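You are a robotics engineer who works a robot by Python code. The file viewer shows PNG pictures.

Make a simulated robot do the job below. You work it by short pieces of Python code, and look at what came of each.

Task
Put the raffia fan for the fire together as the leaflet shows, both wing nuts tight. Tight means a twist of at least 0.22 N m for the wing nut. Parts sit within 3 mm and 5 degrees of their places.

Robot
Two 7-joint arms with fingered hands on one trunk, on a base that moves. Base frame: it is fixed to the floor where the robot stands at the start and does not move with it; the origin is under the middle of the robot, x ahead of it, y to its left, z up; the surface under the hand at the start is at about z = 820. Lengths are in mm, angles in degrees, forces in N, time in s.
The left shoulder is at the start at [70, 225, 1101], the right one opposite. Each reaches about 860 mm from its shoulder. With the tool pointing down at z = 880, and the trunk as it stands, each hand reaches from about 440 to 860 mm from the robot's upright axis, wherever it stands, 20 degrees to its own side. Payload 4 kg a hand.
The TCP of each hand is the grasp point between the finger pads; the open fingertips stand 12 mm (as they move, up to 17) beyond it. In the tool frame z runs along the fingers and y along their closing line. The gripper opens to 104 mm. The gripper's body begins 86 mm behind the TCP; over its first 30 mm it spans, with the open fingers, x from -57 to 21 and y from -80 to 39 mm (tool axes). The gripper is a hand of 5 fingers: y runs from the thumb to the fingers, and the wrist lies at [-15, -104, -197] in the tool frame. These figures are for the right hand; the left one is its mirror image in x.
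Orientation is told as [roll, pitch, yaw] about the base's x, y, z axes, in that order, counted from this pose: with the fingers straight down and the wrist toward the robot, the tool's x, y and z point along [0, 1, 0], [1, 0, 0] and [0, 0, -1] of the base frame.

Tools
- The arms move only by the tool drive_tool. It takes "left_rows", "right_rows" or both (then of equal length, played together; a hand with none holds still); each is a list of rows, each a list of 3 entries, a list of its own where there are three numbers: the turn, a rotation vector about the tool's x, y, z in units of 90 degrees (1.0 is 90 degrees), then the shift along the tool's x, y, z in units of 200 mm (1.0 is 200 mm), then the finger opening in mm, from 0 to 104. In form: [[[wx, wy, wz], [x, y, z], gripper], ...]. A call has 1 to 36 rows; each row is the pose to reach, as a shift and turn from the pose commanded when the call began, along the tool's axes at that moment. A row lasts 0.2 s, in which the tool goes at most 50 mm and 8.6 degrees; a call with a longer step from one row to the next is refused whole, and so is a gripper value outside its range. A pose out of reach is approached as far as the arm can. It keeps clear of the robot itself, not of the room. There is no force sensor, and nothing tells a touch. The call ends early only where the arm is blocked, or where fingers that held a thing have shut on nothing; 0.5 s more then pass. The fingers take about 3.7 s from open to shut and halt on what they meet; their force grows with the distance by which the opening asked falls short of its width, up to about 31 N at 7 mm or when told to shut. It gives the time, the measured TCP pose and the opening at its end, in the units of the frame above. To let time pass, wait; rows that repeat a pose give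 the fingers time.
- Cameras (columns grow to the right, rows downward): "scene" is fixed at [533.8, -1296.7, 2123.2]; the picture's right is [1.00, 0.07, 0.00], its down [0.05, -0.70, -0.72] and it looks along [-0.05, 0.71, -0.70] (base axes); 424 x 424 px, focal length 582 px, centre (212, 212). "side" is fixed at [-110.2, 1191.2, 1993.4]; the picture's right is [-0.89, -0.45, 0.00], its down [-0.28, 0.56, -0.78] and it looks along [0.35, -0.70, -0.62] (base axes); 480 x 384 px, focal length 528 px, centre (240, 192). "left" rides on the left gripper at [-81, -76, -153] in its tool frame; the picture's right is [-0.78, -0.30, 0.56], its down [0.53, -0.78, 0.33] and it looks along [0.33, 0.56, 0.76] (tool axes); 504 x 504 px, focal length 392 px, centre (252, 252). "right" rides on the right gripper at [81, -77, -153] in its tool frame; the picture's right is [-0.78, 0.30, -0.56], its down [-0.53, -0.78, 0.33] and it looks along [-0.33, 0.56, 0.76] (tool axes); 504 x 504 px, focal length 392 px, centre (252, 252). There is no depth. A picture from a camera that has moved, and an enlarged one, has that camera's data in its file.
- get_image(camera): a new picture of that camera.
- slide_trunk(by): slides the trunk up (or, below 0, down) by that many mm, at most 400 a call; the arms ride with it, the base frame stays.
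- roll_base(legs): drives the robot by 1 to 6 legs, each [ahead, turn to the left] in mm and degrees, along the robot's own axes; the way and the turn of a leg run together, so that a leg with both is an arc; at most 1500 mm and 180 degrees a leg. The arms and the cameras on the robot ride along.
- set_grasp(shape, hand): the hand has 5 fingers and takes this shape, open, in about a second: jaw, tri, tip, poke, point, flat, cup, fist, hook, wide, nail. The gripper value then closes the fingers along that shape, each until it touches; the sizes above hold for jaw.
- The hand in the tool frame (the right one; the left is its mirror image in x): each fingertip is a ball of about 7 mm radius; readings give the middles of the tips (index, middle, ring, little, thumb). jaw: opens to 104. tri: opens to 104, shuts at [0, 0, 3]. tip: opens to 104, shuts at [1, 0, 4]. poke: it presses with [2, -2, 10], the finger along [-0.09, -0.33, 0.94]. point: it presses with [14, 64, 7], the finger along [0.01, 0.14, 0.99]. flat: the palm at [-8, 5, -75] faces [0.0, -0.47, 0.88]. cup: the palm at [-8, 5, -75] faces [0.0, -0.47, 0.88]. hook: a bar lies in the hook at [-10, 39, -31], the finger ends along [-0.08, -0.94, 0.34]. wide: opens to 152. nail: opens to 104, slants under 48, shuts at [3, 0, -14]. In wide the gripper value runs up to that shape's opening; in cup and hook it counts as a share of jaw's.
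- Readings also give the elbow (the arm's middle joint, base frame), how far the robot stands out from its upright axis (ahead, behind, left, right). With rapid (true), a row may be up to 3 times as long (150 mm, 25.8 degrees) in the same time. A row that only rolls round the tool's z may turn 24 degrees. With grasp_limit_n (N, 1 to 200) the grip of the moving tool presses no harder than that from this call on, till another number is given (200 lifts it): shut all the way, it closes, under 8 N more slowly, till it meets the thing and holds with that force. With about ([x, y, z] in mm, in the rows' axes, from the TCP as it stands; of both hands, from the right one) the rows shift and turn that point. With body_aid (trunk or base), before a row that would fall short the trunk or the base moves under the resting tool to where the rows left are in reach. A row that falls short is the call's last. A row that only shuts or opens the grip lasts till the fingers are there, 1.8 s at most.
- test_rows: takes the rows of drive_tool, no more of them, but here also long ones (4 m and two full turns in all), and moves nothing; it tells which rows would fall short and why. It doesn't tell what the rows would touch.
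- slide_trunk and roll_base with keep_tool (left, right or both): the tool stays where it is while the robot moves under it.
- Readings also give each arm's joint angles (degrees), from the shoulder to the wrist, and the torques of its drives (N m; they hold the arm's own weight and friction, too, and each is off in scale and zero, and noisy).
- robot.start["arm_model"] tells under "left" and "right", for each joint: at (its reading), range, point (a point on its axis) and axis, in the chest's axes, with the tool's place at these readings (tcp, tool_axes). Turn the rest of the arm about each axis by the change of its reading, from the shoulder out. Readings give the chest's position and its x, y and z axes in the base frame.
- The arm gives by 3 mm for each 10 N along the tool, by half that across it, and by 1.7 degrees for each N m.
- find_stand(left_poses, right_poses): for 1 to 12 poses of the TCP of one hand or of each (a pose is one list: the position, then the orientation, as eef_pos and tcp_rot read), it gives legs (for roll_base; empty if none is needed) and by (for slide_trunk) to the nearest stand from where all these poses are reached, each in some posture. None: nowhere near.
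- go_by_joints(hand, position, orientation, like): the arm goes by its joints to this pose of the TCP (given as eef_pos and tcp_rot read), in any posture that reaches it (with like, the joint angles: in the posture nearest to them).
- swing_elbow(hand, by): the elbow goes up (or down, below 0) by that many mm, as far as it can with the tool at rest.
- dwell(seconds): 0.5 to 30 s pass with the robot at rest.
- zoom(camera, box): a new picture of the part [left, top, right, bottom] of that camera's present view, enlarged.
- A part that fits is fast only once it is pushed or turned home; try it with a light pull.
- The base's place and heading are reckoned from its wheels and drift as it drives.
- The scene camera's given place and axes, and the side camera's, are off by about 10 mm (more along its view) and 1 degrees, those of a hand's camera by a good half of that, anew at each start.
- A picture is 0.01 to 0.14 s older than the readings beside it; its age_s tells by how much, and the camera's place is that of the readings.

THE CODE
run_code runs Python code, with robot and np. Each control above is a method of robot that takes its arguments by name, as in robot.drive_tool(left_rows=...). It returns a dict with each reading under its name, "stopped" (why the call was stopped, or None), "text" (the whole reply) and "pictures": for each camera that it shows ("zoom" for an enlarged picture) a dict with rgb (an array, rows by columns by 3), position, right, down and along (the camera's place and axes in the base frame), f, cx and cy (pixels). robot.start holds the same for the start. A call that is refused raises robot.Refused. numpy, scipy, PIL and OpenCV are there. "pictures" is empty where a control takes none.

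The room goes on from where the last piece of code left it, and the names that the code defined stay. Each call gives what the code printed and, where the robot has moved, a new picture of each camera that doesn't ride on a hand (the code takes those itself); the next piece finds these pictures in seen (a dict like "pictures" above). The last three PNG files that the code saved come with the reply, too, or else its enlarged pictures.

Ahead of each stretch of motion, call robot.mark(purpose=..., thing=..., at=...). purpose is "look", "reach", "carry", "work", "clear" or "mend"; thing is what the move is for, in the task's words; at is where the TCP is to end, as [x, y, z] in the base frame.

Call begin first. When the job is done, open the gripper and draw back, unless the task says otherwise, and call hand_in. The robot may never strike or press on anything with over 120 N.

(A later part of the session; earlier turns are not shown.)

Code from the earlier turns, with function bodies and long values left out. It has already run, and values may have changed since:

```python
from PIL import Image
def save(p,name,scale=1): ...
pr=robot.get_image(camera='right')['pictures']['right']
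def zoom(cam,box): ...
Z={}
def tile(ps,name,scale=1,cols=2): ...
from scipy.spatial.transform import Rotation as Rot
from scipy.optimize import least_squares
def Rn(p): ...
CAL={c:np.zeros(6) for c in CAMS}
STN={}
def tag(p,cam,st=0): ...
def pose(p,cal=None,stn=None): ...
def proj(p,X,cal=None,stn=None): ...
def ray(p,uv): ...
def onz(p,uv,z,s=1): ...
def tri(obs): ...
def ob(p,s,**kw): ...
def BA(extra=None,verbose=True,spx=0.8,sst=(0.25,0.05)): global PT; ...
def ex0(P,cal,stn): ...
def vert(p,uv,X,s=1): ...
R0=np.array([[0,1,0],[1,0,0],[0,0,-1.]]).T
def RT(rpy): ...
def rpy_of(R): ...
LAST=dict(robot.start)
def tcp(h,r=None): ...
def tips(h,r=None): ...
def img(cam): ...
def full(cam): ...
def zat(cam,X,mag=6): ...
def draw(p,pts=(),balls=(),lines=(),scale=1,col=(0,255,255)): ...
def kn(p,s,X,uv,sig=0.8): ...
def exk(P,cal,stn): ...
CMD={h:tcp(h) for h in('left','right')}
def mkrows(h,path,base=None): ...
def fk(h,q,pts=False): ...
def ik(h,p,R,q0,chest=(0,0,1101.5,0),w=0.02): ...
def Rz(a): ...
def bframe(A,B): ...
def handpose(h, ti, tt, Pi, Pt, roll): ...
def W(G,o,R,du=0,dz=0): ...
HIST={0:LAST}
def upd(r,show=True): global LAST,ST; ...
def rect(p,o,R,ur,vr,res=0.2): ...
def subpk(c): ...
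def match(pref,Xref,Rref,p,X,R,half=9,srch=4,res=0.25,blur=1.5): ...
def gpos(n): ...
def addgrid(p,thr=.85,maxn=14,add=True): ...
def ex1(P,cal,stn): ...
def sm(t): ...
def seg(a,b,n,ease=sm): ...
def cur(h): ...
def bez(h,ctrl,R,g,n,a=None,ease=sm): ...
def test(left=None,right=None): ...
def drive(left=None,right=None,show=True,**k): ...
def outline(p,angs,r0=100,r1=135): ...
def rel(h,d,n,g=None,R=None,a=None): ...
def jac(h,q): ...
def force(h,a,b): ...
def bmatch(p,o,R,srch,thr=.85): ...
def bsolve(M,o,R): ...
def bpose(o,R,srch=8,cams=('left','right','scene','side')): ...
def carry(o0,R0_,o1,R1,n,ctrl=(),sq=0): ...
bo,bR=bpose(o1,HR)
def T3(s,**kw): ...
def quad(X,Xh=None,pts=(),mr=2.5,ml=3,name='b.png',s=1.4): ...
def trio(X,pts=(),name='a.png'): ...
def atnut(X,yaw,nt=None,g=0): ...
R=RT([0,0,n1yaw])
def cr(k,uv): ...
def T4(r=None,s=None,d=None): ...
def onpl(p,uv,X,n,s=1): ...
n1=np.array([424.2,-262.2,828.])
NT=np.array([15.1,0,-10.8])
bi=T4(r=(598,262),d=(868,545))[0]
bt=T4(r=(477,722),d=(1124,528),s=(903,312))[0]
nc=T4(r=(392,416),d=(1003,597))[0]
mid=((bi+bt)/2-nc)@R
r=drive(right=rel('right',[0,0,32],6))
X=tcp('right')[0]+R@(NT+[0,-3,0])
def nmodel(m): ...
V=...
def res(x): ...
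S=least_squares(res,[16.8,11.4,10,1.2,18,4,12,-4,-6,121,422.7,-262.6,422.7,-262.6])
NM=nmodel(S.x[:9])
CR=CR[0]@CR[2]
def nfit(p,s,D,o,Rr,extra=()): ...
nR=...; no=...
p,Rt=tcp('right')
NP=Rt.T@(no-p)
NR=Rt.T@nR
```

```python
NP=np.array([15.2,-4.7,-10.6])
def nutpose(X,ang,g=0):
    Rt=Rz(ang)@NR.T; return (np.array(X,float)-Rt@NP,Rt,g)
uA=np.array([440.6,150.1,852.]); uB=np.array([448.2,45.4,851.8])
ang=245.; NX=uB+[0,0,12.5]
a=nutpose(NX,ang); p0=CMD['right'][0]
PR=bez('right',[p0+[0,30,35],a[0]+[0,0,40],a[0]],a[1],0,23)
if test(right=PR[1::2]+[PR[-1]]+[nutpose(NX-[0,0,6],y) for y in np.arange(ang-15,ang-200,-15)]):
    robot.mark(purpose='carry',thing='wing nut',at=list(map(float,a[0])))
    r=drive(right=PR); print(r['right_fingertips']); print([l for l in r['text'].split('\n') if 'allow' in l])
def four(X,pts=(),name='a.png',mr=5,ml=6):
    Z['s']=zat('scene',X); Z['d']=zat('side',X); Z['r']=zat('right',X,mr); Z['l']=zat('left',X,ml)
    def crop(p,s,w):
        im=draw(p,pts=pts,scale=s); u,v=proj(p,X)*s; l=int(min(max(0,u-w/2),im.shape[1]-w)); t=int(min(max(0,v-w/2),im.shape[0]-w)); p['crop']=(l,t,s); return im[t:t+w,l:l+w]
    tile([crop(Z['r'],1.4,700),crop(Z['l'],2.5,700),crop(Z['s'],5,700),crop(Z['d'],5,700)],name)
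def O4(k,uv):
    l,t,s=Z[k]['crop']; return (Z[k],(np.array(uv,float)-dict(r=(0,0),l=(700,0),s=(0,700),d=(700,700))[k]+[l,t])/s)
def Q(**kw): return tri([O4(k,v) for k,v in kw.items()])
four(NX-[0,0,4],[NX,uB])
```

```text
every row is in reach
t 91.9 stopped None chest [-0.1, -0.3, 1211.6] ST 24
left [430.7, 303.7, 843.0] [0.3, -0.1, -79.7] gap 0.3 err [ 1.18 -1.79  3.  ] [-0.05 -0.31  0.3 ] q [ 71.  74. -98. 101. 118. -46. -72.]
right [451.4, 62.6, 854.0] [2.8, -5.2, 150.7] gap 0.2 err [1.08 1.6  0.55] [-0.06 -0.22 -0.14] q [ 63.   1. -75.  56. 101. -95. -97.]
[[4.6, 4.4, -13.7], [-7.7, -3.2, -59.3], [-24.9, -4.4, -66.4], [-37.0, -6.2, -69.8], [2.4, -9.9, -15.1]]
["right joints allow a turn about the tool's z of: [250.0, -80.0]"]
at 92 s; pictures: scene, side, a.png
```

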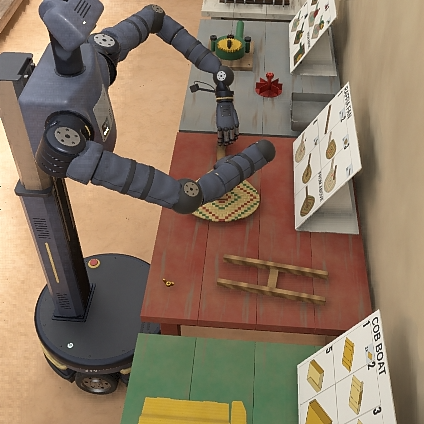

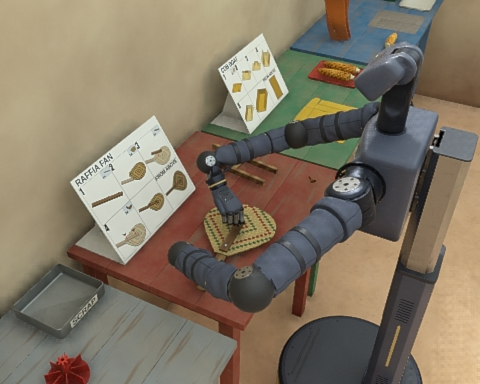

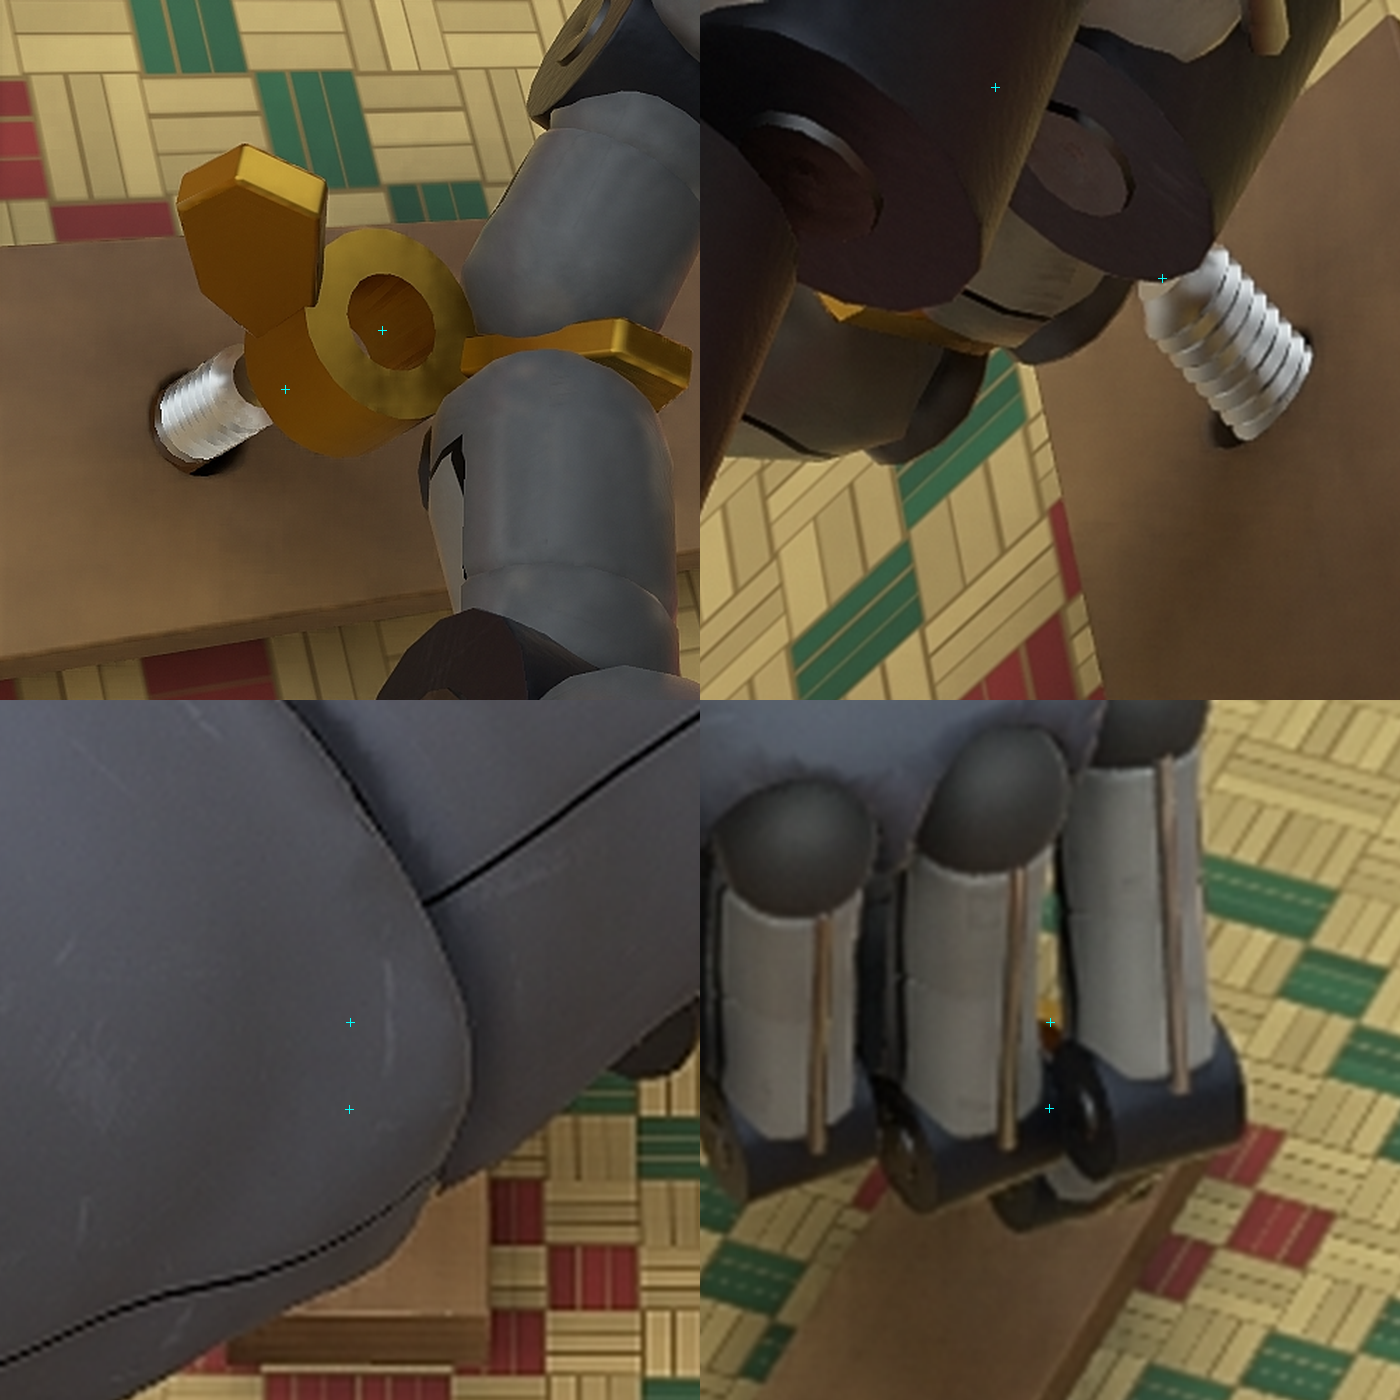

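```python
M=[(p,bmatch(p,bo,bR,2.5,.9)) for p in (Z['s7'],Z['d7'],Z['l7'])]
bo2,bR2,S=bsolve(M,bo,bR); print(bo2,bo2+bR2@[-105,0,0],[len(g) for p,g in M])
def resect(h='right',srch=5):
    f=full(h); STN.pop((h,f['st']),None)
    for s in(srch,2):
        g=bmatch(f,bo2,bR2,s,.9); X=bo2+np.array([a for a,b in g])@bR2.T; U=np.array([b for a,b in g])
        S=least_squares(lambda d:np.concatenate([((proj(f,X,CAL,{(h,f['st']):d})-U)/.3).ravel(),d/np.array([1.2]*3+[.15]*3)]),np.zeros(6),loss='soft_l1',f_scale=2)
        STN[(h,f['st'])]=S.x
    print('resect',len(g),S.x,'world shift',f['Rn']@S.x[:3],np.sqrt(np.mean(S.fun**2)).round(2)); return g
g=resect()
Z['nh2']=zat('right',NX-[0,0,2],5)
def circ(X,r,Rr=np.eye(3)): return [X+Rr@[r*np.cos(t),r*np.sin(t),0] for t in np.linspace(0,2*np.pi,40)]
Image.fromarray(draw(Z['nh2'],pts=[uB],lines=[circ(uB,2),circ(uB-[0,0,1.5],3),circ(uB-[0,0,8],3)],scale=2.5)).save('a.png')
```

```text
Traceback (most recent call last):
  File "code41", line 2, in <module>
    bo2,bR2,S=bsolve(M,bo,bR); print(bo2,bo2+bR2@[-105,0,0],[len(g) for p,g in M])
              ~~~~~~^^^^^^^^^
  File "code20", line 19, in bsolve
    S=least_squares(res,np.zeros(6+6*len(M)),loss='soft_l1',f_scale=2)
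  File "code20", line 15, in res
    X=ox+np.array([a for a,b in g])@Rx.T
         ~~~~~~~~~~~~~~~~~~~~~~~~~~^~~~~
ValueError: matmul: Input operand 1 has a mismatch in its core dimension 0, with gufunc signature (n?,k),(k,m?)->(n?,m?) (size 3 is different from 0)
at 92 s; pictures: none, as the robot has not moved
```

```python
M=[(p,bmatch(p,bo,bR,2.5,.88)) for p in (Z['s7'],Z['d7'],Z['s5'],Z['d5'])]
bo2,bR2,S=bsolve(M,bo,bR); print(bo2,bo2+bR2@[-105,0,0],[len(g) for p,g in M])
def resect(h='right',srch=5):
    f=full(h); STN.pop((h,f['st']),None)
    for s in(srch,2):
        g=bmatch(f,bo2,bR2,s,.88)
        if len(g)<3: print('no resect',len(g)); return g
        X=bo2+np.array([a for a,b in g])@bR2.T; U=np.array([b for a,b in g])
        S=least_squares(lambda d:np.concatenate([((proj(f,X,CAL,{(h,f['st']):d})-U)/.3).ravel(),d/np.array([1.2]*3+[.15]*3)]),np.zeros(6),loss='soft_l1',f_scale=2)
        STN[(h,f['st'])]=S.x
    print('resect',len(g),S.x,'world shift',f['Rn']@S.x[:3],np.sqrt(np.mean(S.fun**2)).round(2)); return g
g=resect()
Z['nh2']=zat('right',NX-[0,0,2],5)
def circ(X,r,Rr=np.eye(3)): return [X+Rr@[r*np.cos(t),r*np.sin(t),0] for t in np.linspace(0,2*np.pi,40)]
Image.fromarray(draw(Z['nh2'],pts=[uB],lines=[circ(uB,2),circ(uB-[0,0,1.5],3),circ(uB-[0,0,8],3)],scale=2.5)).save('a.png')
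```

```text
[449.2   46.37 835.45] [441.81 151.11 835.43] [61, 60, 62, 80]
resect 41 [1.63 1.16 0.08 0.01 0.04 0.16] world shift [1.3  1.49 0.33] 0.23
at 92 s; pictures: a.png
```

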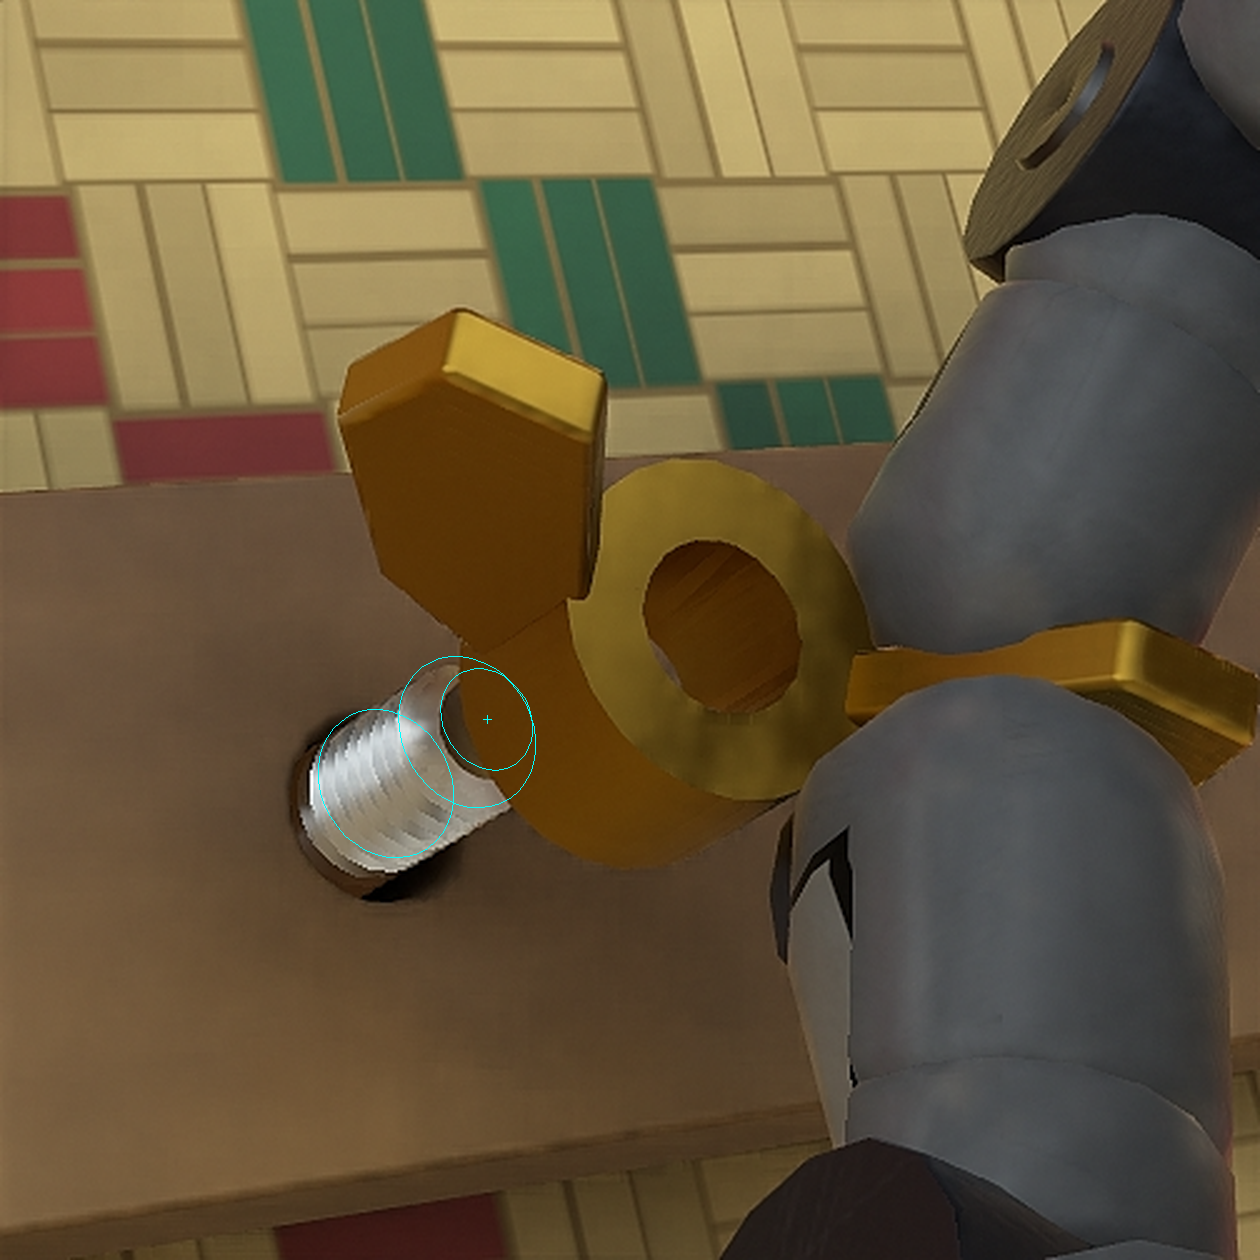

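```python
no,nR=nfit(Z['nh2'],2.5,dict(c=(722,626),oT=(449,370),oF=(460,311),iT=(584,437),iF=(603,376),iT2=(1123,680),iF2=(1130,623),oT2=(1247,742),mT=(339,415),lT=(381,571),root=(478,654)),NX,Rz(ang))
sB_=onz(Z['nh2'],(490,728),uB[2],2.5)
print(no,np.degrees(nR[:2,2]),np.degrees(np.arctan2(nR[1,0],nR[0,0]))%360,sB_)
for nm,(p,Rt) in(('meas',tcp('right')),('cmd',CMD['right'])): print(nm,Rt.T@(no-p),np.degrees((Rt.T@nR)[:2,2]))
```

```text
fit 2.2506891908206796 [0.13 0.27 0.37 0.27 0.3  0.22]
[448.89  47.77 864.66] [-0.63 -0.65] 246.2803706739191 [448.52  45.45 851.8 ]
meas [ 14.69  -4.08 -10.37] [3.66 5.42]
cmd [ 12.81  -4.11 -11.02] [3.7  5.64]
at 92 s; pictures: none, as the robot has not moved
```

```python
CMD['right']=(CMD['right'][0]+[1,1.1,.5],Rz(-.14)@CMD['right'][1])
p,Rt=CMD['right']; NP=Rt.T@(no-p); NR=Rt.T@nR; uB=np.array([448.35,45.4,851.8]); ang=246.
PR=seg(cur('right'),nutpose(uB+[0,0,10],ang),3); PR+=seg(PR[-1],nutpose(uB+[0,0,6.5],ang),4)
robot.mark(purpose='carry',thing='wing nut',at=list(map(float,PR[-1][0])))
b0=dict(LAST); r=drive(right=PR); print(r['right_fingertips'],force('right',b0,r))
def nlines(o,Rr):
    L=[circ(o,3.3,Rr),circ(o,6.5,Rr),circ(o-8*Rr[:,2],6.5,Rr)]
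    for ks in(('oT','oF','iF','iT','oT','mT','lT','root'),('oT2','oF2','iF2','iT2','oT2')): L.append([o+Rr@NM[k] for k in ks])
    return L
def look(U,o=None,Rr=None,name='a.png',mag=4.5):
    resect(); p,Rt=CMD['right']
    o=p+Rt@NP if o is None else o; Rr=Rt@NR if Rr is None else Rr
    Z['k']=zat('right',o,mag)
    Image.fromarray(draw(Z['k'],pts=[U],lines=nlines(o,Rr)+[circ(U-[0,0,8],3)],scale=2.2)).save(name); print('drawn',o)
look(uB)
```

```text
t 93.8 stopped None chest [-0.2, -0.3, 1211.6] ST 25
left [430.7, 303.7, 843.1] [0.3, -0.2, -79.7] gap 0.3 err [ 1.18 -1.79  3.1 ] [-0.14 -0.33  0.3 ] q [ 71.  74. -98. 101. 118. -46. -72.]
right [449.1, 57.9, 846.8] [3.7, -5.5, 150.6] gap 0.2 err [-1.63 -1.69 -0.61] [-0.05 -0.14  0.27] q [ 63.   1. -75.  55. 101. -96. -97.]
[[5.1, 3.6, -14.9], [-8.3, -2.8, -57.8], [-25.0, -5.7, -64.3], [-37.0, -6.2, -69.8], [2.4, -9.9, -15.1]] [-0.83  0.82 -1.83]
resect 40 [2.52 0.99 0.4  0.01 0.1  0.09] world shift [1.17 2.39 0.62] 0.33
drawn [448.35  45.4  858.3 ]
at 94 s; pictures: scene, side, a.png
```

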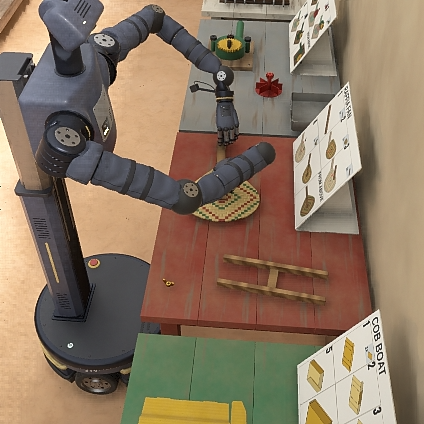

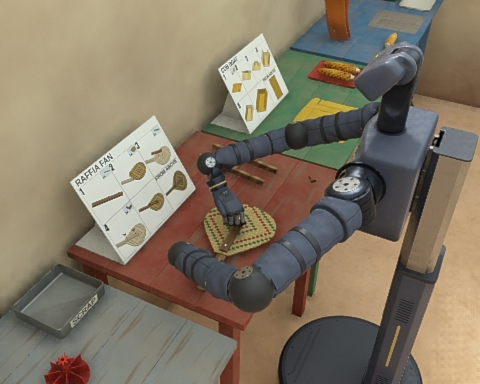

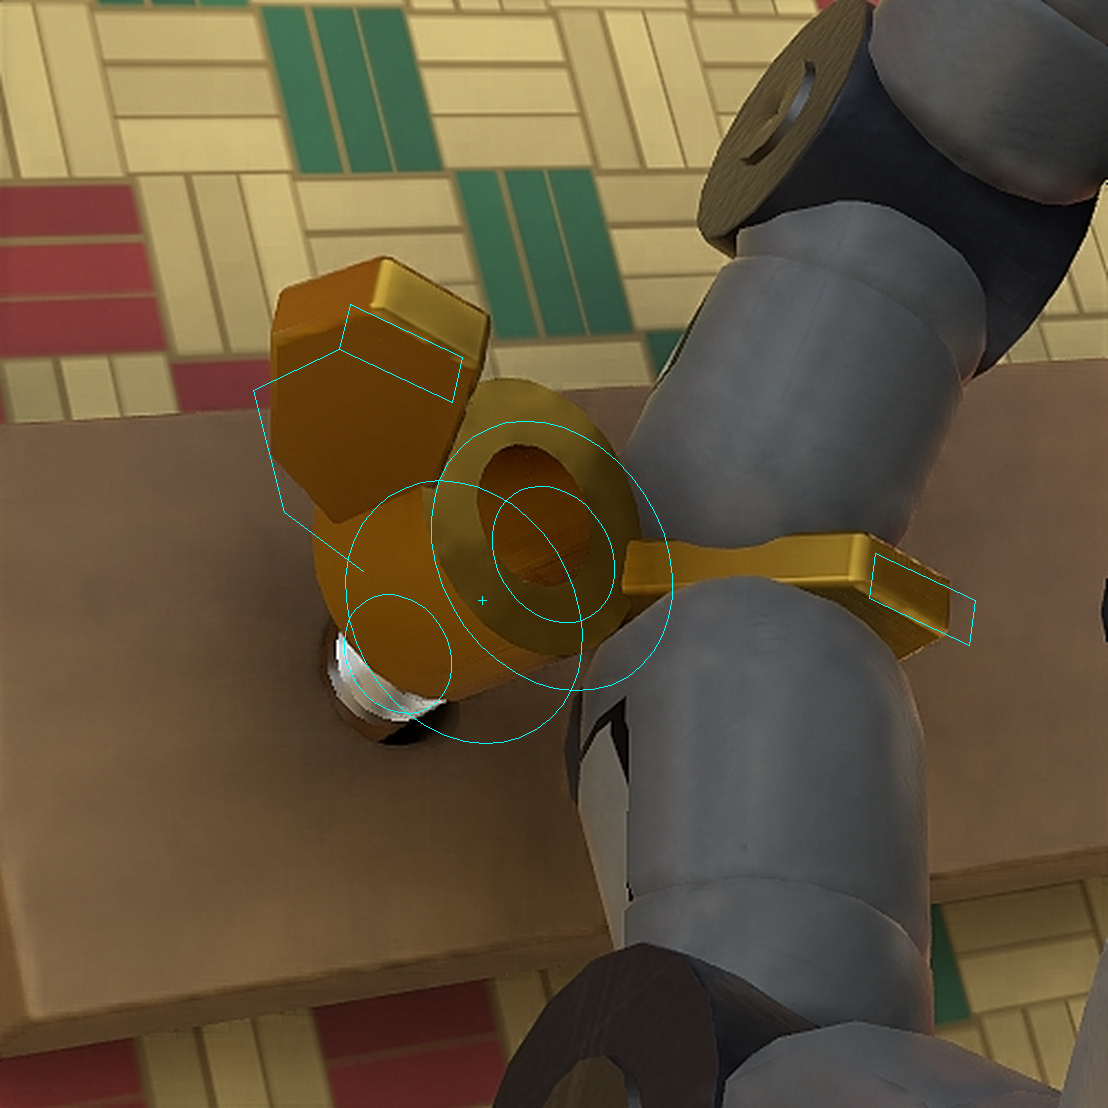

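```python
no,nR=nfit(Z['k'],2.2,dict(c=(535,515),oT=(376,303),oF=(388,258),iT=(474,365),iF=(489,318),iT2=(856,581),iF2=(863,535),oT2=(948,634),mT=(273,340),lT=(272,456),root=(334,523)),NX,Rz(ang))
def rep(no,nR,U):
    print('top',no,'bottom-screw',no-8*nR[:,2]-U,'tilt',np.degrees(nR[:2,2]),'ang',np.degrees(np.arctan2(nR[1,0],nR[0,0]))%360)
    for nm,(p,Rt) in(('meas',tcp('right')),('cmd',CMD['right'])): print(nm,Rt.T@(no-p),np.degrees((Rt.T@nR)[:2,2]))
rep(no,nR,uB)
Image.fromarray(draw(Z['k'],pts=[uB],lines=nlines(no,nR),scale=2.2)).save('a.png')
for k in(24,25): print(HIST[k]['right_joint angles'],HIST[k]['right_joint torques'])
```

```text
fit 2.313091207708595 [0.16 0.34 0.45 0.28 0.33 0.24]
top [447.36  43.06 860.72] bottom-screw [-1.46 -3.41  1.01] tilt [3.43 7.63] ang 246.8329385634072
meas [ 14.69  -4.41 -13.49] [-4.68  6.19]
cmd [ 16.9   -3.92 -12.7 ] [-4.65  6.37]
[63.4, 0.8, -74.9, 56.0, 101.4, -95.1, -96.9] [16.86, -2.23, 4.68, 3.35, 0.73, -0.08, 0.02]
[62.8, 0.8, -75.1, 55.2, 101.3, -95.5, -97.3] [15.87, -2.83, 4.29, 3.0, 0.69, -0.22, -0.03]
at 94 s; pictures: a.png
```

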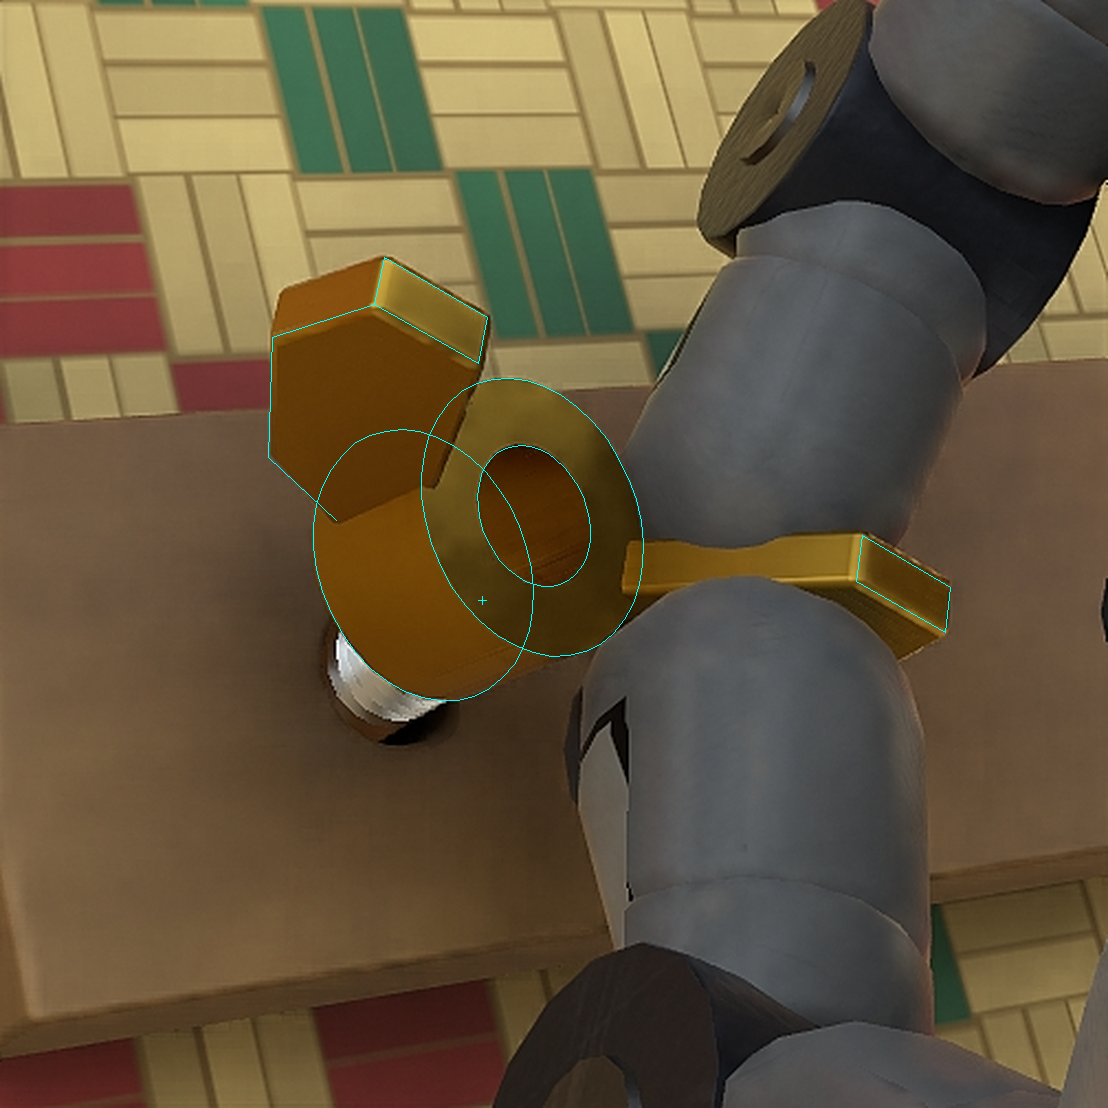

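```python
def setnut(no,nR,k=1.):
    global NC,NP,NR
    o,Rc=pose(full('right')); NC=(Rc.T@(no-o),Rc.T@nR)
    p,Rt=CMD['right']; pm,Rm=tcp('right'); NP=k*(Rt.T@(no-p))+(1-k)*(Rm.T@(no-pm)); NR=Rt.T@nR
def nutnow(U,name='a.png',mag=4.5):
    resect(); o,Rc=pose(full('right')); no,nR=o+Rc@NC[0],Rc@NC[1]; rep(no,nR,U)
    Z['k']=zat('right',no,mag); Image.fromarray(draw(Z['k'],pts=[U],lines=nlines(no,nR)+[circ(U-[0,0,8],3)],scale=2.2)).save(name)
    return no,nR
setnut(no,nR,.6)
a=nutpose(uB+[0,0,10],ang)
PR=bez('right',[CMD['right'][0]+[0,0,4],a[0]],a[1],0,6)
robot.mark(purpose='mend',thing='wing nut',at=list(map(float,a[0])))
r=drive(right=PR); print(r['right_fingertips'])
no,nR=nutnow(uB)
```

```text
t 95.3 stopped None chest [-0.1, -0.4, 1211.6] ST 26
left [430.7, 303.6, 843.1] [0.3, -0.1, -79.7] gap 0.3 err [ 1.18 -1.89  3.1 ] [-0.05 -0.31  0.3 ] q [ 71.  74. -98. 101. 118. -46. -72.]
right [449.5, 62.0, 851.3] [-4.9, -6.2, 150.7] gap 0.2 err [-2.57 -0.86  0.63] [ 0.09 -0.26  0.28] q [ 60.   6. -72.  64. 101. -90. -99.]
[[4.1, 3.0, -14.4], [-8.3, -2.8, -57.8], [-25.0, -3.7, -65.0], [-37.0, -6.2, -69.8], [2.4, -9.9, -15.1]]
resect 42 [ 1.56  1.23 -0.42  0.    0.03  0.08] world shift [1.53 1.04 0.84] 0.2
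top [447.47  44.84 862.08] bottom-screw [-0.87 -0.54  2.28] tilt [-0.05 -0.14] ang 245.92636038392507
meas [ 14.92  -5.43 -12.76] [-4.72  6.17]
cmd [ 16.91  -3.61 -13.32] [-4.51  6.35]
at 95 s; pictures: scene, side, a.png
```

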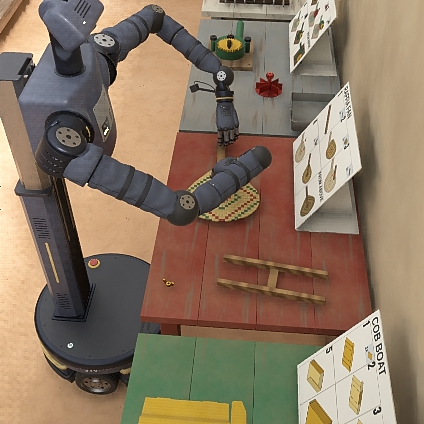

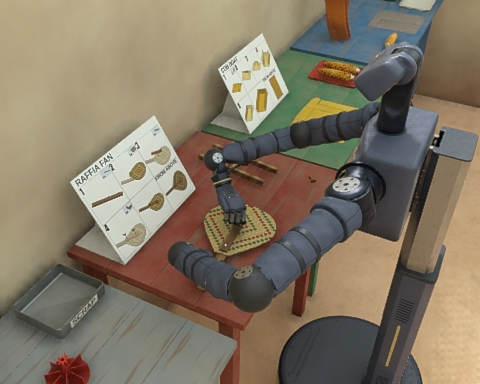

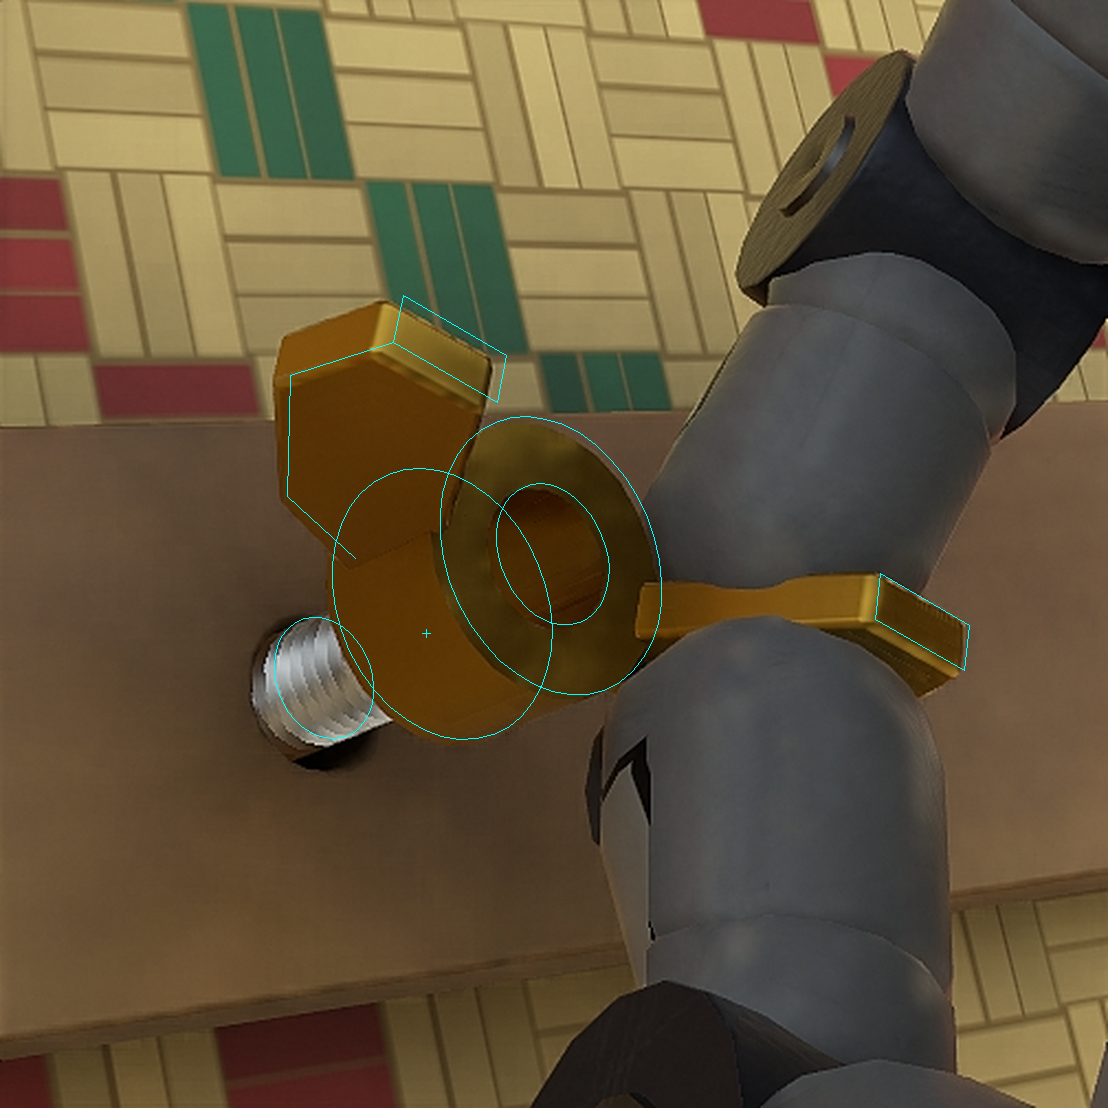

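```python
no,nR=nfit(Z['k'],2.2,dict(c=(546,557),oT=(377,347),oF=(388,303),iT=(478,408),iF=(492,361),iT2=(867,621),iF2=(874,577),oT2=(961,672),mT=(274,385),lT=(280,501),root=(347,568)),no,nR)
rep(no,nR,uB); setnut(no,nR,1.)
e=uB-(no-8*nR[:,2])
PR=rel('right',[e[0]*.8,e[1]*.8,e[2]+1],2); PR+=rel('right',[0,0,-1.6],3,a=PR[-1])
robot.mark(purpose='carry',thing='wing nut',at=list(map(float,PR[-1][0])))
r=drive(right=PR); print(r['right_fingertips'])
no,nR=nutnow(uB)
```

```text
fit 1.6159112573296 [0.13 0.39 0.41 0.29 0.33 0.24]
top [447.61  44.54 861.86] bottom-screw [-0.68 -0.67  2.06] tilt [-0.39 -1.39] ang 245.92320185607446
meas [ 15.13  -5.72 -12.58] [-3.47  5.84]
cmd [ 17.12  -3.9  -13.14] [-3.26  6.02]
t 96.5 stopped None chest [-0.1, -0.3, 1211.6] ST 27
left [430.7, 303.7, 843.0] [0.3, -0.1, -79.7] gap 0.3 err [ 1.18 -1.79  3.  ] [-0.05 -0.31  0.3 ] q [ 71.  74. -98. 101. 118. -46. -72.]
right [451.0, 61.6, 847.0] [-4.9, -6.2, 150.7] gap 0.2 err [-1.62 -1.8  -1.01] [ 0.09 -0.26  0.28] q [  60.    6.  -72.   63.  101.  -90. -100.]
[[4.1, 3.0, -14.4], [-8.3, -2.8, -57.8], [-25.0, -3.7, -65.0], [-37.0, -6.2, -69.8], [2.4, -9.9, -15.1]]
resect 43 [ 1.55  0.26 -0.82 -0.    0.04  0.08] world shift [0.77 0.65 1.46] 0.19
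top [448.31  44.86 858.8 ] bottom-screw [ 0.01 -0.35 -1.  ] tilt [-0.36 -1.39] ang 245.91439309567858
meas [ 14.8   -4.54 -13.67] [-3.48  5.82]
cmd [ 17.27  -4.18 -12.78] [-3.27  5.99]
at 97 s; pictures: scene, side, a.png
```

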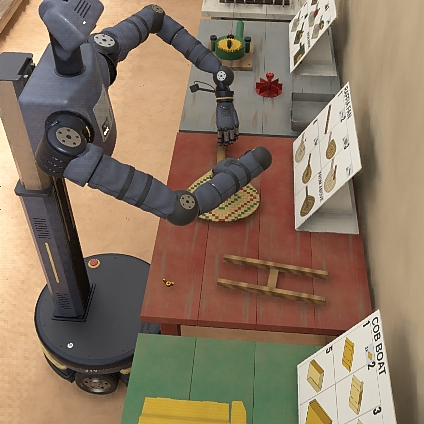

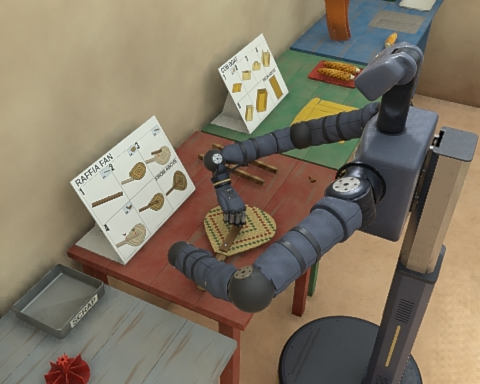

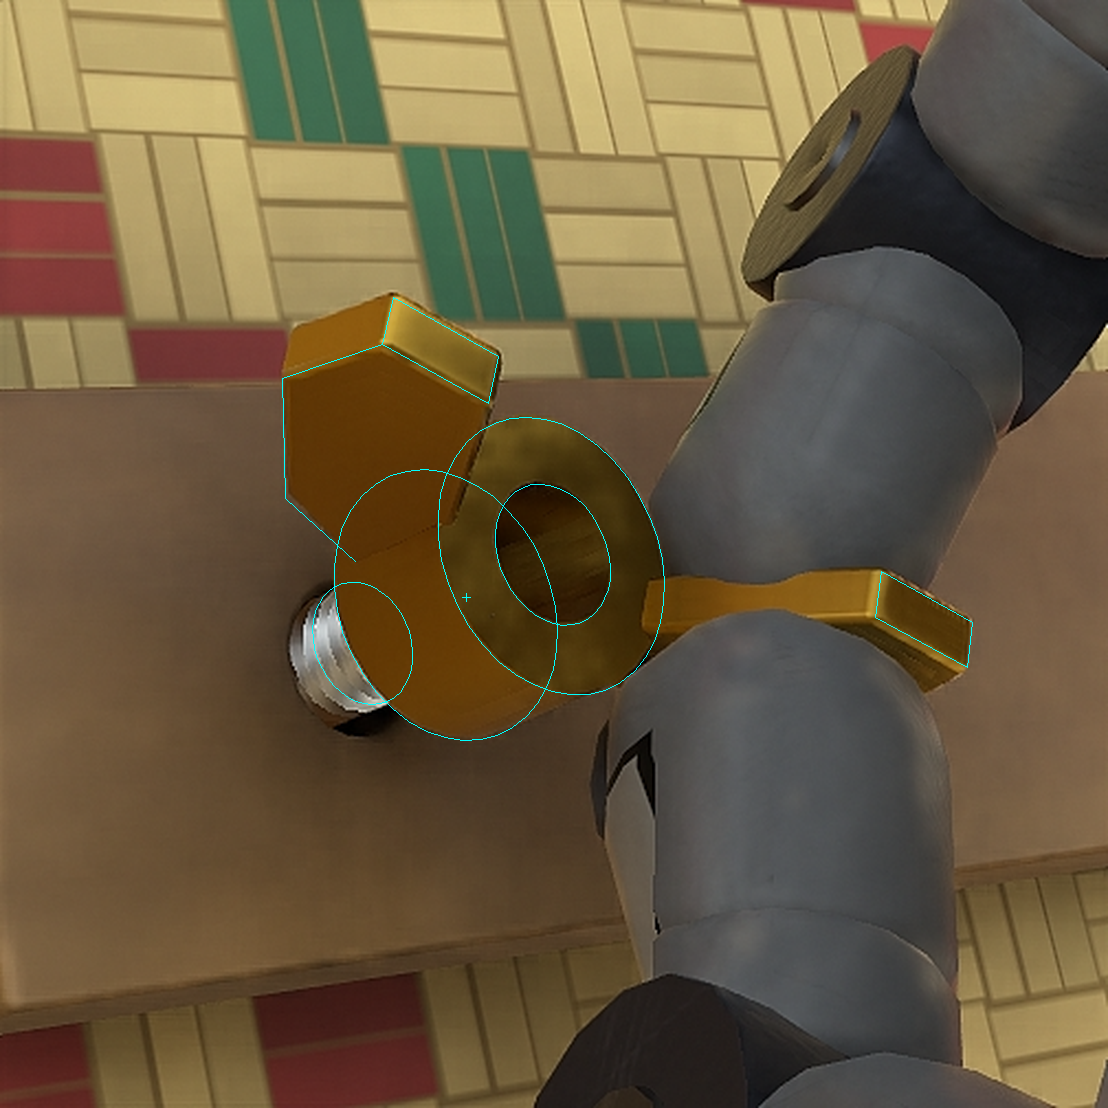

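```python
CMD['right']=(CMD['right'][0]+[-1.6,-1.5,-.4],Rz(.25)@CMD['right'][1]); setnut(no,nR,1.); print(NP)
PR=rel('right',[0,.3,-1.8],3)
robot.mark(purpose='work',thing='wing nut',at=list(map(float,PR[-1][0])))
b0=dict(LAST); r=drive(right=PR); print(r['right_fingertips'],force('right',b0,r))
no,nR=nutnow(uB)
```

```text
[ 15.17  -4.72 -13.07]
t 97.3 stopped None chest [-0.0, -0.5, 1211.6] ST 28
left [430.7, 303.6, 843.0] [0.3, -0.1, -79.7] gap 0.3 err [ 1.18 -1.89  3.  ] [-0.05 -0.31  0.3 ] q [ 71.  74. -98. 101. 118. -46. -72.]
right [451.2, 61.7, 845.0] [-4.9, -6.2, 150.7] gap 0.2 err [ 0.18 -0.5  -0.81] [ 0.09 -0.26  0.03] q [  60.    5.  -72.   62.  101.  -90. -100.]
[[4.1, 3.0, -14.4], [-8.3, -2.8, -57.8], [-25.0, -3.7, -65.0], [-37.0, -6.2, -69.8], [2.4, -9.9, -15.1]] [-0.69 -0.79 -0.24]
resect 42 [ 0.87  2.09  0.15 -0.01  0.01  0.08] world shift [ 2.01  1.01 -0.3 ] 0.24
top [448.77  44.95 856.22] bottom-screw [ 0.47 -0.26 -3.57] tilt [-0.35 -1.39] ang 246.00518240390056
meas [ 14.73  -4.83 -13.12] [-3.49  5.82]
cmd [ 15.18  -5.3  -12.36] [-3.27  6.  ]
at 97 s; pictures: scene, side, a.png
```

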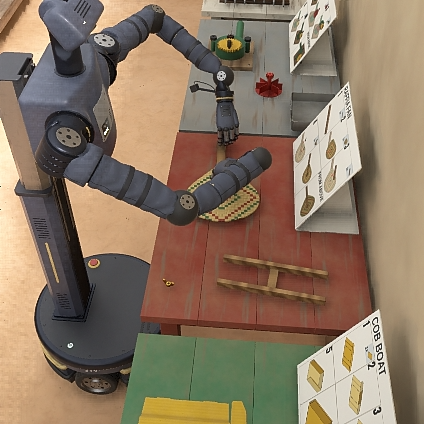

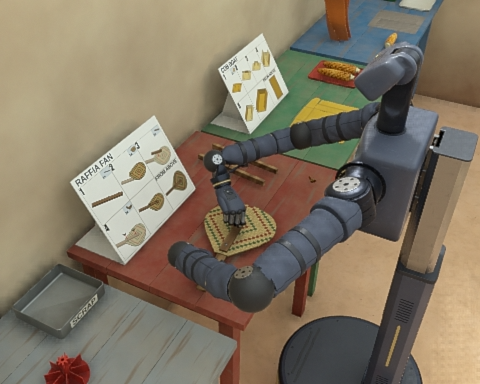

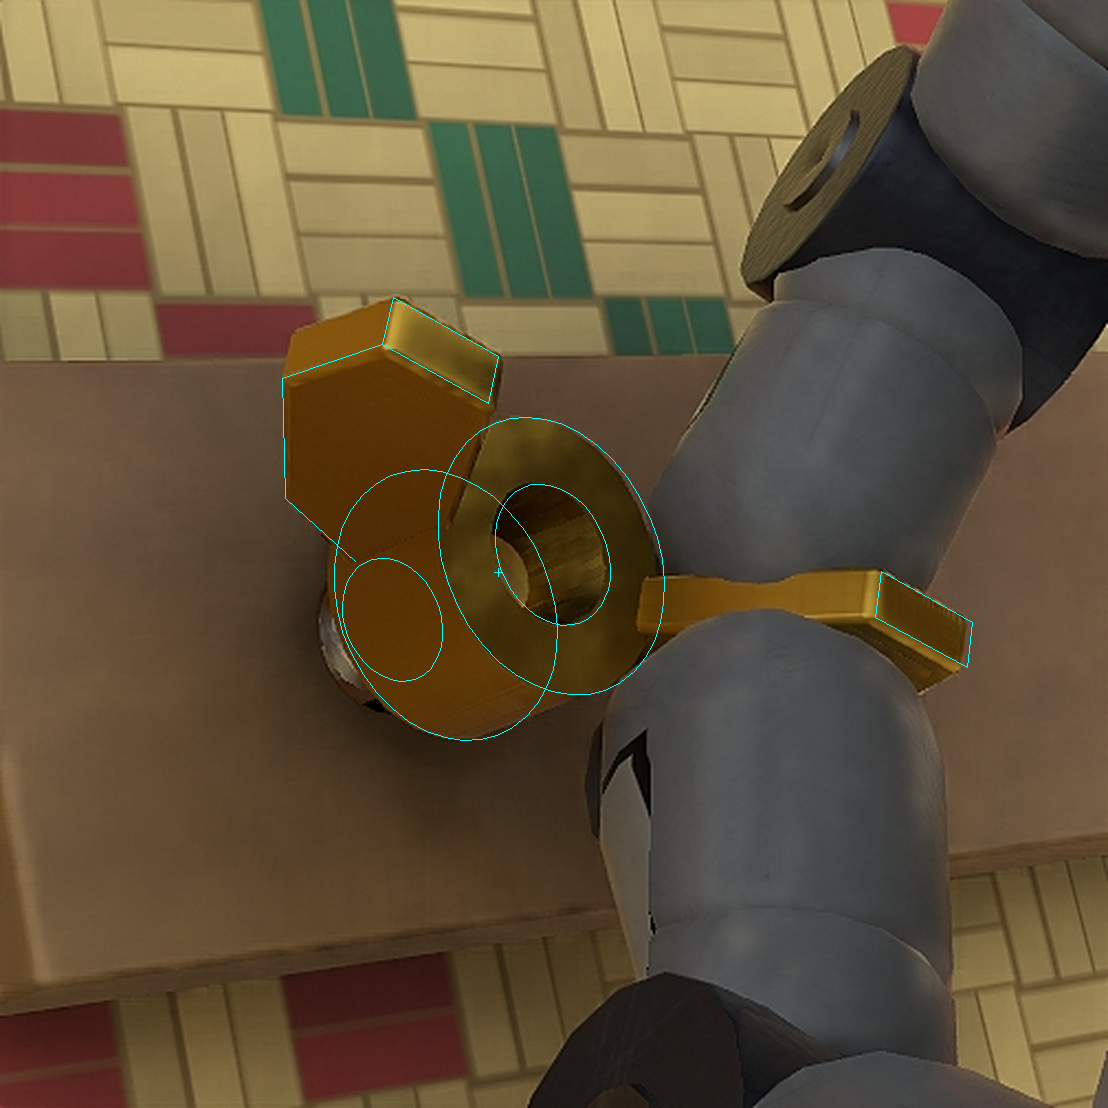

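```python
PR=rel('right',[-.2,.1,-2.],3)
b0=dict(LAST); r=drive(right=PR); print(r['right_fingertips'],force('right',b0,r))
no,nR=nutnow(uB)
```

```text
t 98.1 stopped None chest [-0.2, -0.6, 1211.7] ST 29
left [430.6, 303.7, 843.0] [0.3, -0.1, -79.7] gap 0.3 err [ 1.08 -1.79  3.  ] [-0.05 -0.31  0.3 ] q [ 71.  74. -98. 101. 118. -46. -72.]
right [451.2, 61.8, 844.5] [-5.0, -6.2, 150.7] gap 0.2 err [ 0.38 -0.5   0.69] [ 0.18 -0.31  0.02] q [  60.    5.  -72.   62.  100.  -90. -100.]
[[4.1, 3.0, -14.4], [-8.3, -2.8, -57.8], [-25.0, -3.7, -65.0], [-37.0, -6.2, -69.8], [2.4, -9.9, -15.1]] [ 0.44  1.23 -2.6 ]
resect 42 [ 1.34  2.54 -1.3   0.04 -0.05 -0.01] world shift [3.01 0.46 0.81] 0.31
top [448.83  45.04 855.7 ] bottom-screw [ 0.54 -0.16 -4.09] tilt [-0.42 -1.45] ang 245.9944628666434
meas [ 14.69  -4.89 -13.13] [-3.5   5.84]
cmd [ 14.94  -5.36 -13.84] [-3.19  6.02]
at 98 s; pictures: scene, side, a.png
```

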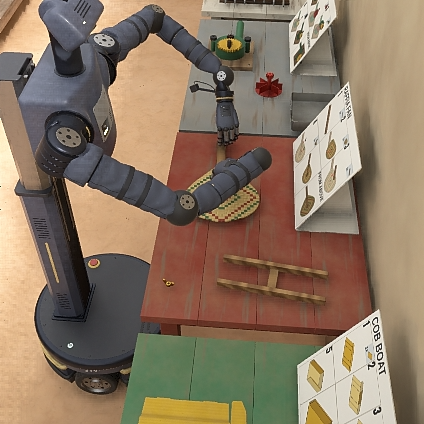

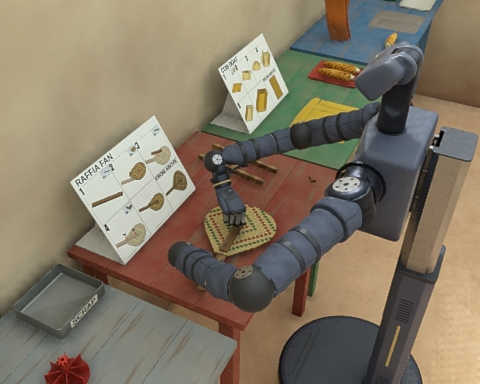

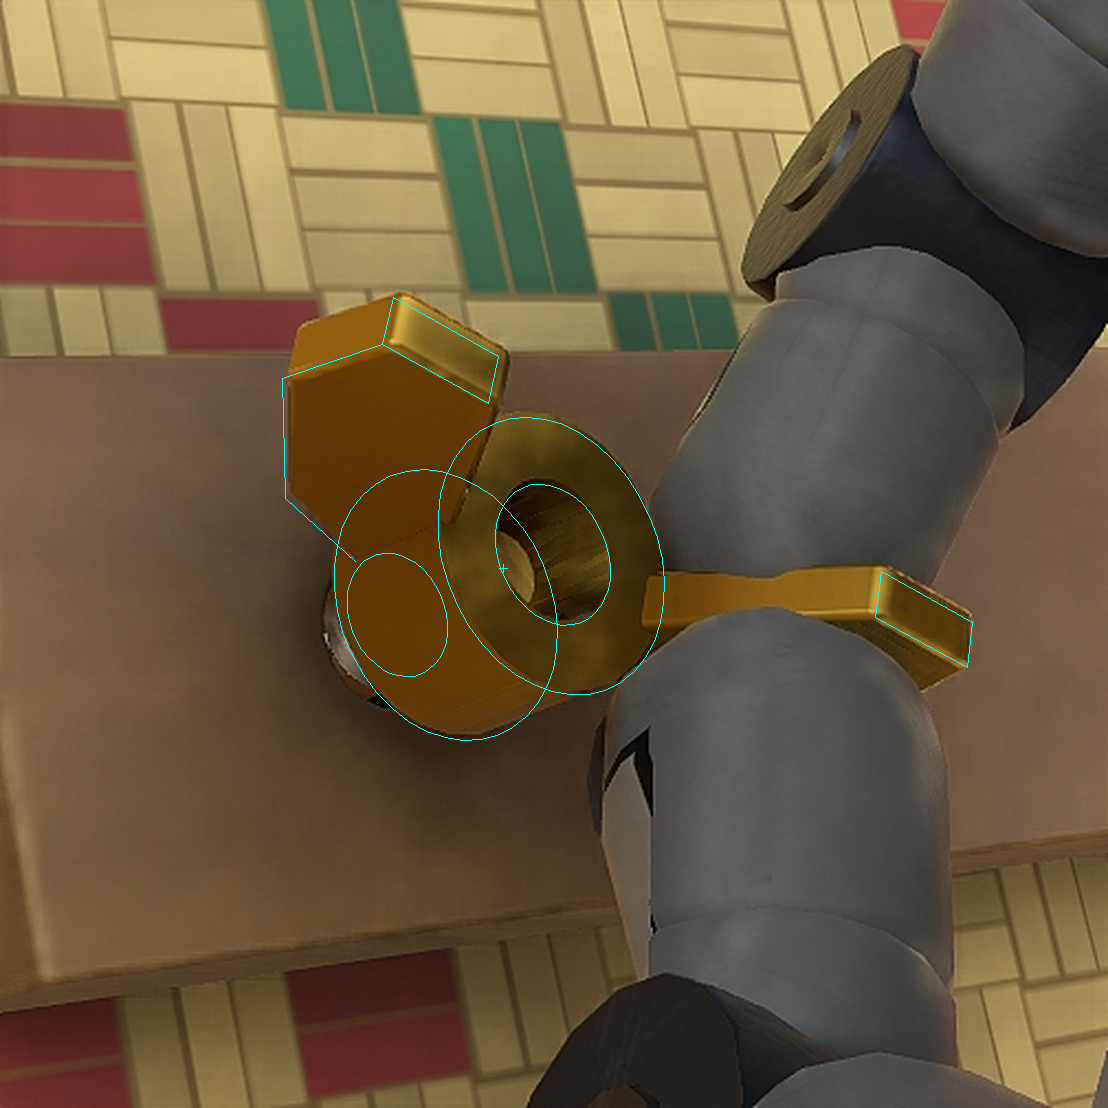

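```python
def trap(n,k=3):
    v=np.minimum(np.minimum(np.arange(1,n+1),np.arange(n,0,-1)),k).astype(float); return np.cumsum(v)/v.sum()
def turn(U,deg,n,dz=0,a=None,g=None):
    a=a or cur('right'); c=np.array([U[0],U[1],0.])
    return [(c+Rz(deg*s)@(a[0]-c)+[0,0,dz*s],Rz(deg*s)@a[1],a[2] if g is None else g) for s in trap(n)]
PR=turn(uB+[.2,0,0],-180,24,dz=-.2)
if test(right=PR):
    robot.mark(purpose='work',thing='wing nut',at=list(map(float,PR[-1][0])))
    r=drive(right=PR); print(r['right_fingertips'],r['right_joint torques'])
    no,nR=nutnow(uB); four(uB,[uB],name='b.png')
```

```text
every row is in reach
t 103.4 stopped None chest [-1.6, 0.2, 1212.7] ST 30
left [430.5, 303.5, 843.1] [0.3, -0.1, -79.7] gap 0.3 err [ 0.98 -1.99  3.1 ] [-0.05 -0.31  0.3 ] q [ 71.  74. -98. 101. 118. -46. -72.]
right [446.2, 28.6, 842.6] [-4.4, -6.5, -29.8] gap 0.2 err [-0.08  0.1  -1.01] [ 0.19 -0.24 -0.41] q [  26.   -5.  -61.   97.  -26. -116.   76.]
[[4.7, 3.6, -14.3], [-8.3, -2.8, -57.8], [-25.0, -3.7, -65.0], [-37.0, -6.2, -69.8], [2.4, -9.9, -15.1]] [8.08, -6.21, 1.83, 4.1, -0.42, 0.2, 0.05]
resect 31 [-0.57 -0.91 -1.25 -0.01  0.06 -0.13] world shift [0.48 1.36 0.81] 0.24
top [449.73  45.96 854.91] bottom-screw [ 1.38  0.4  -4.89] tilt [0.03 1.15] ang 65.72543352520324
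meas [ 15.78  -4.13 -14.11] [-3.36  5.94]
cmd [ 15.88  -4.26 -13.19] [-3.65  5.83]
at 103 s; pictures: scene, side, a.png, b.png
```

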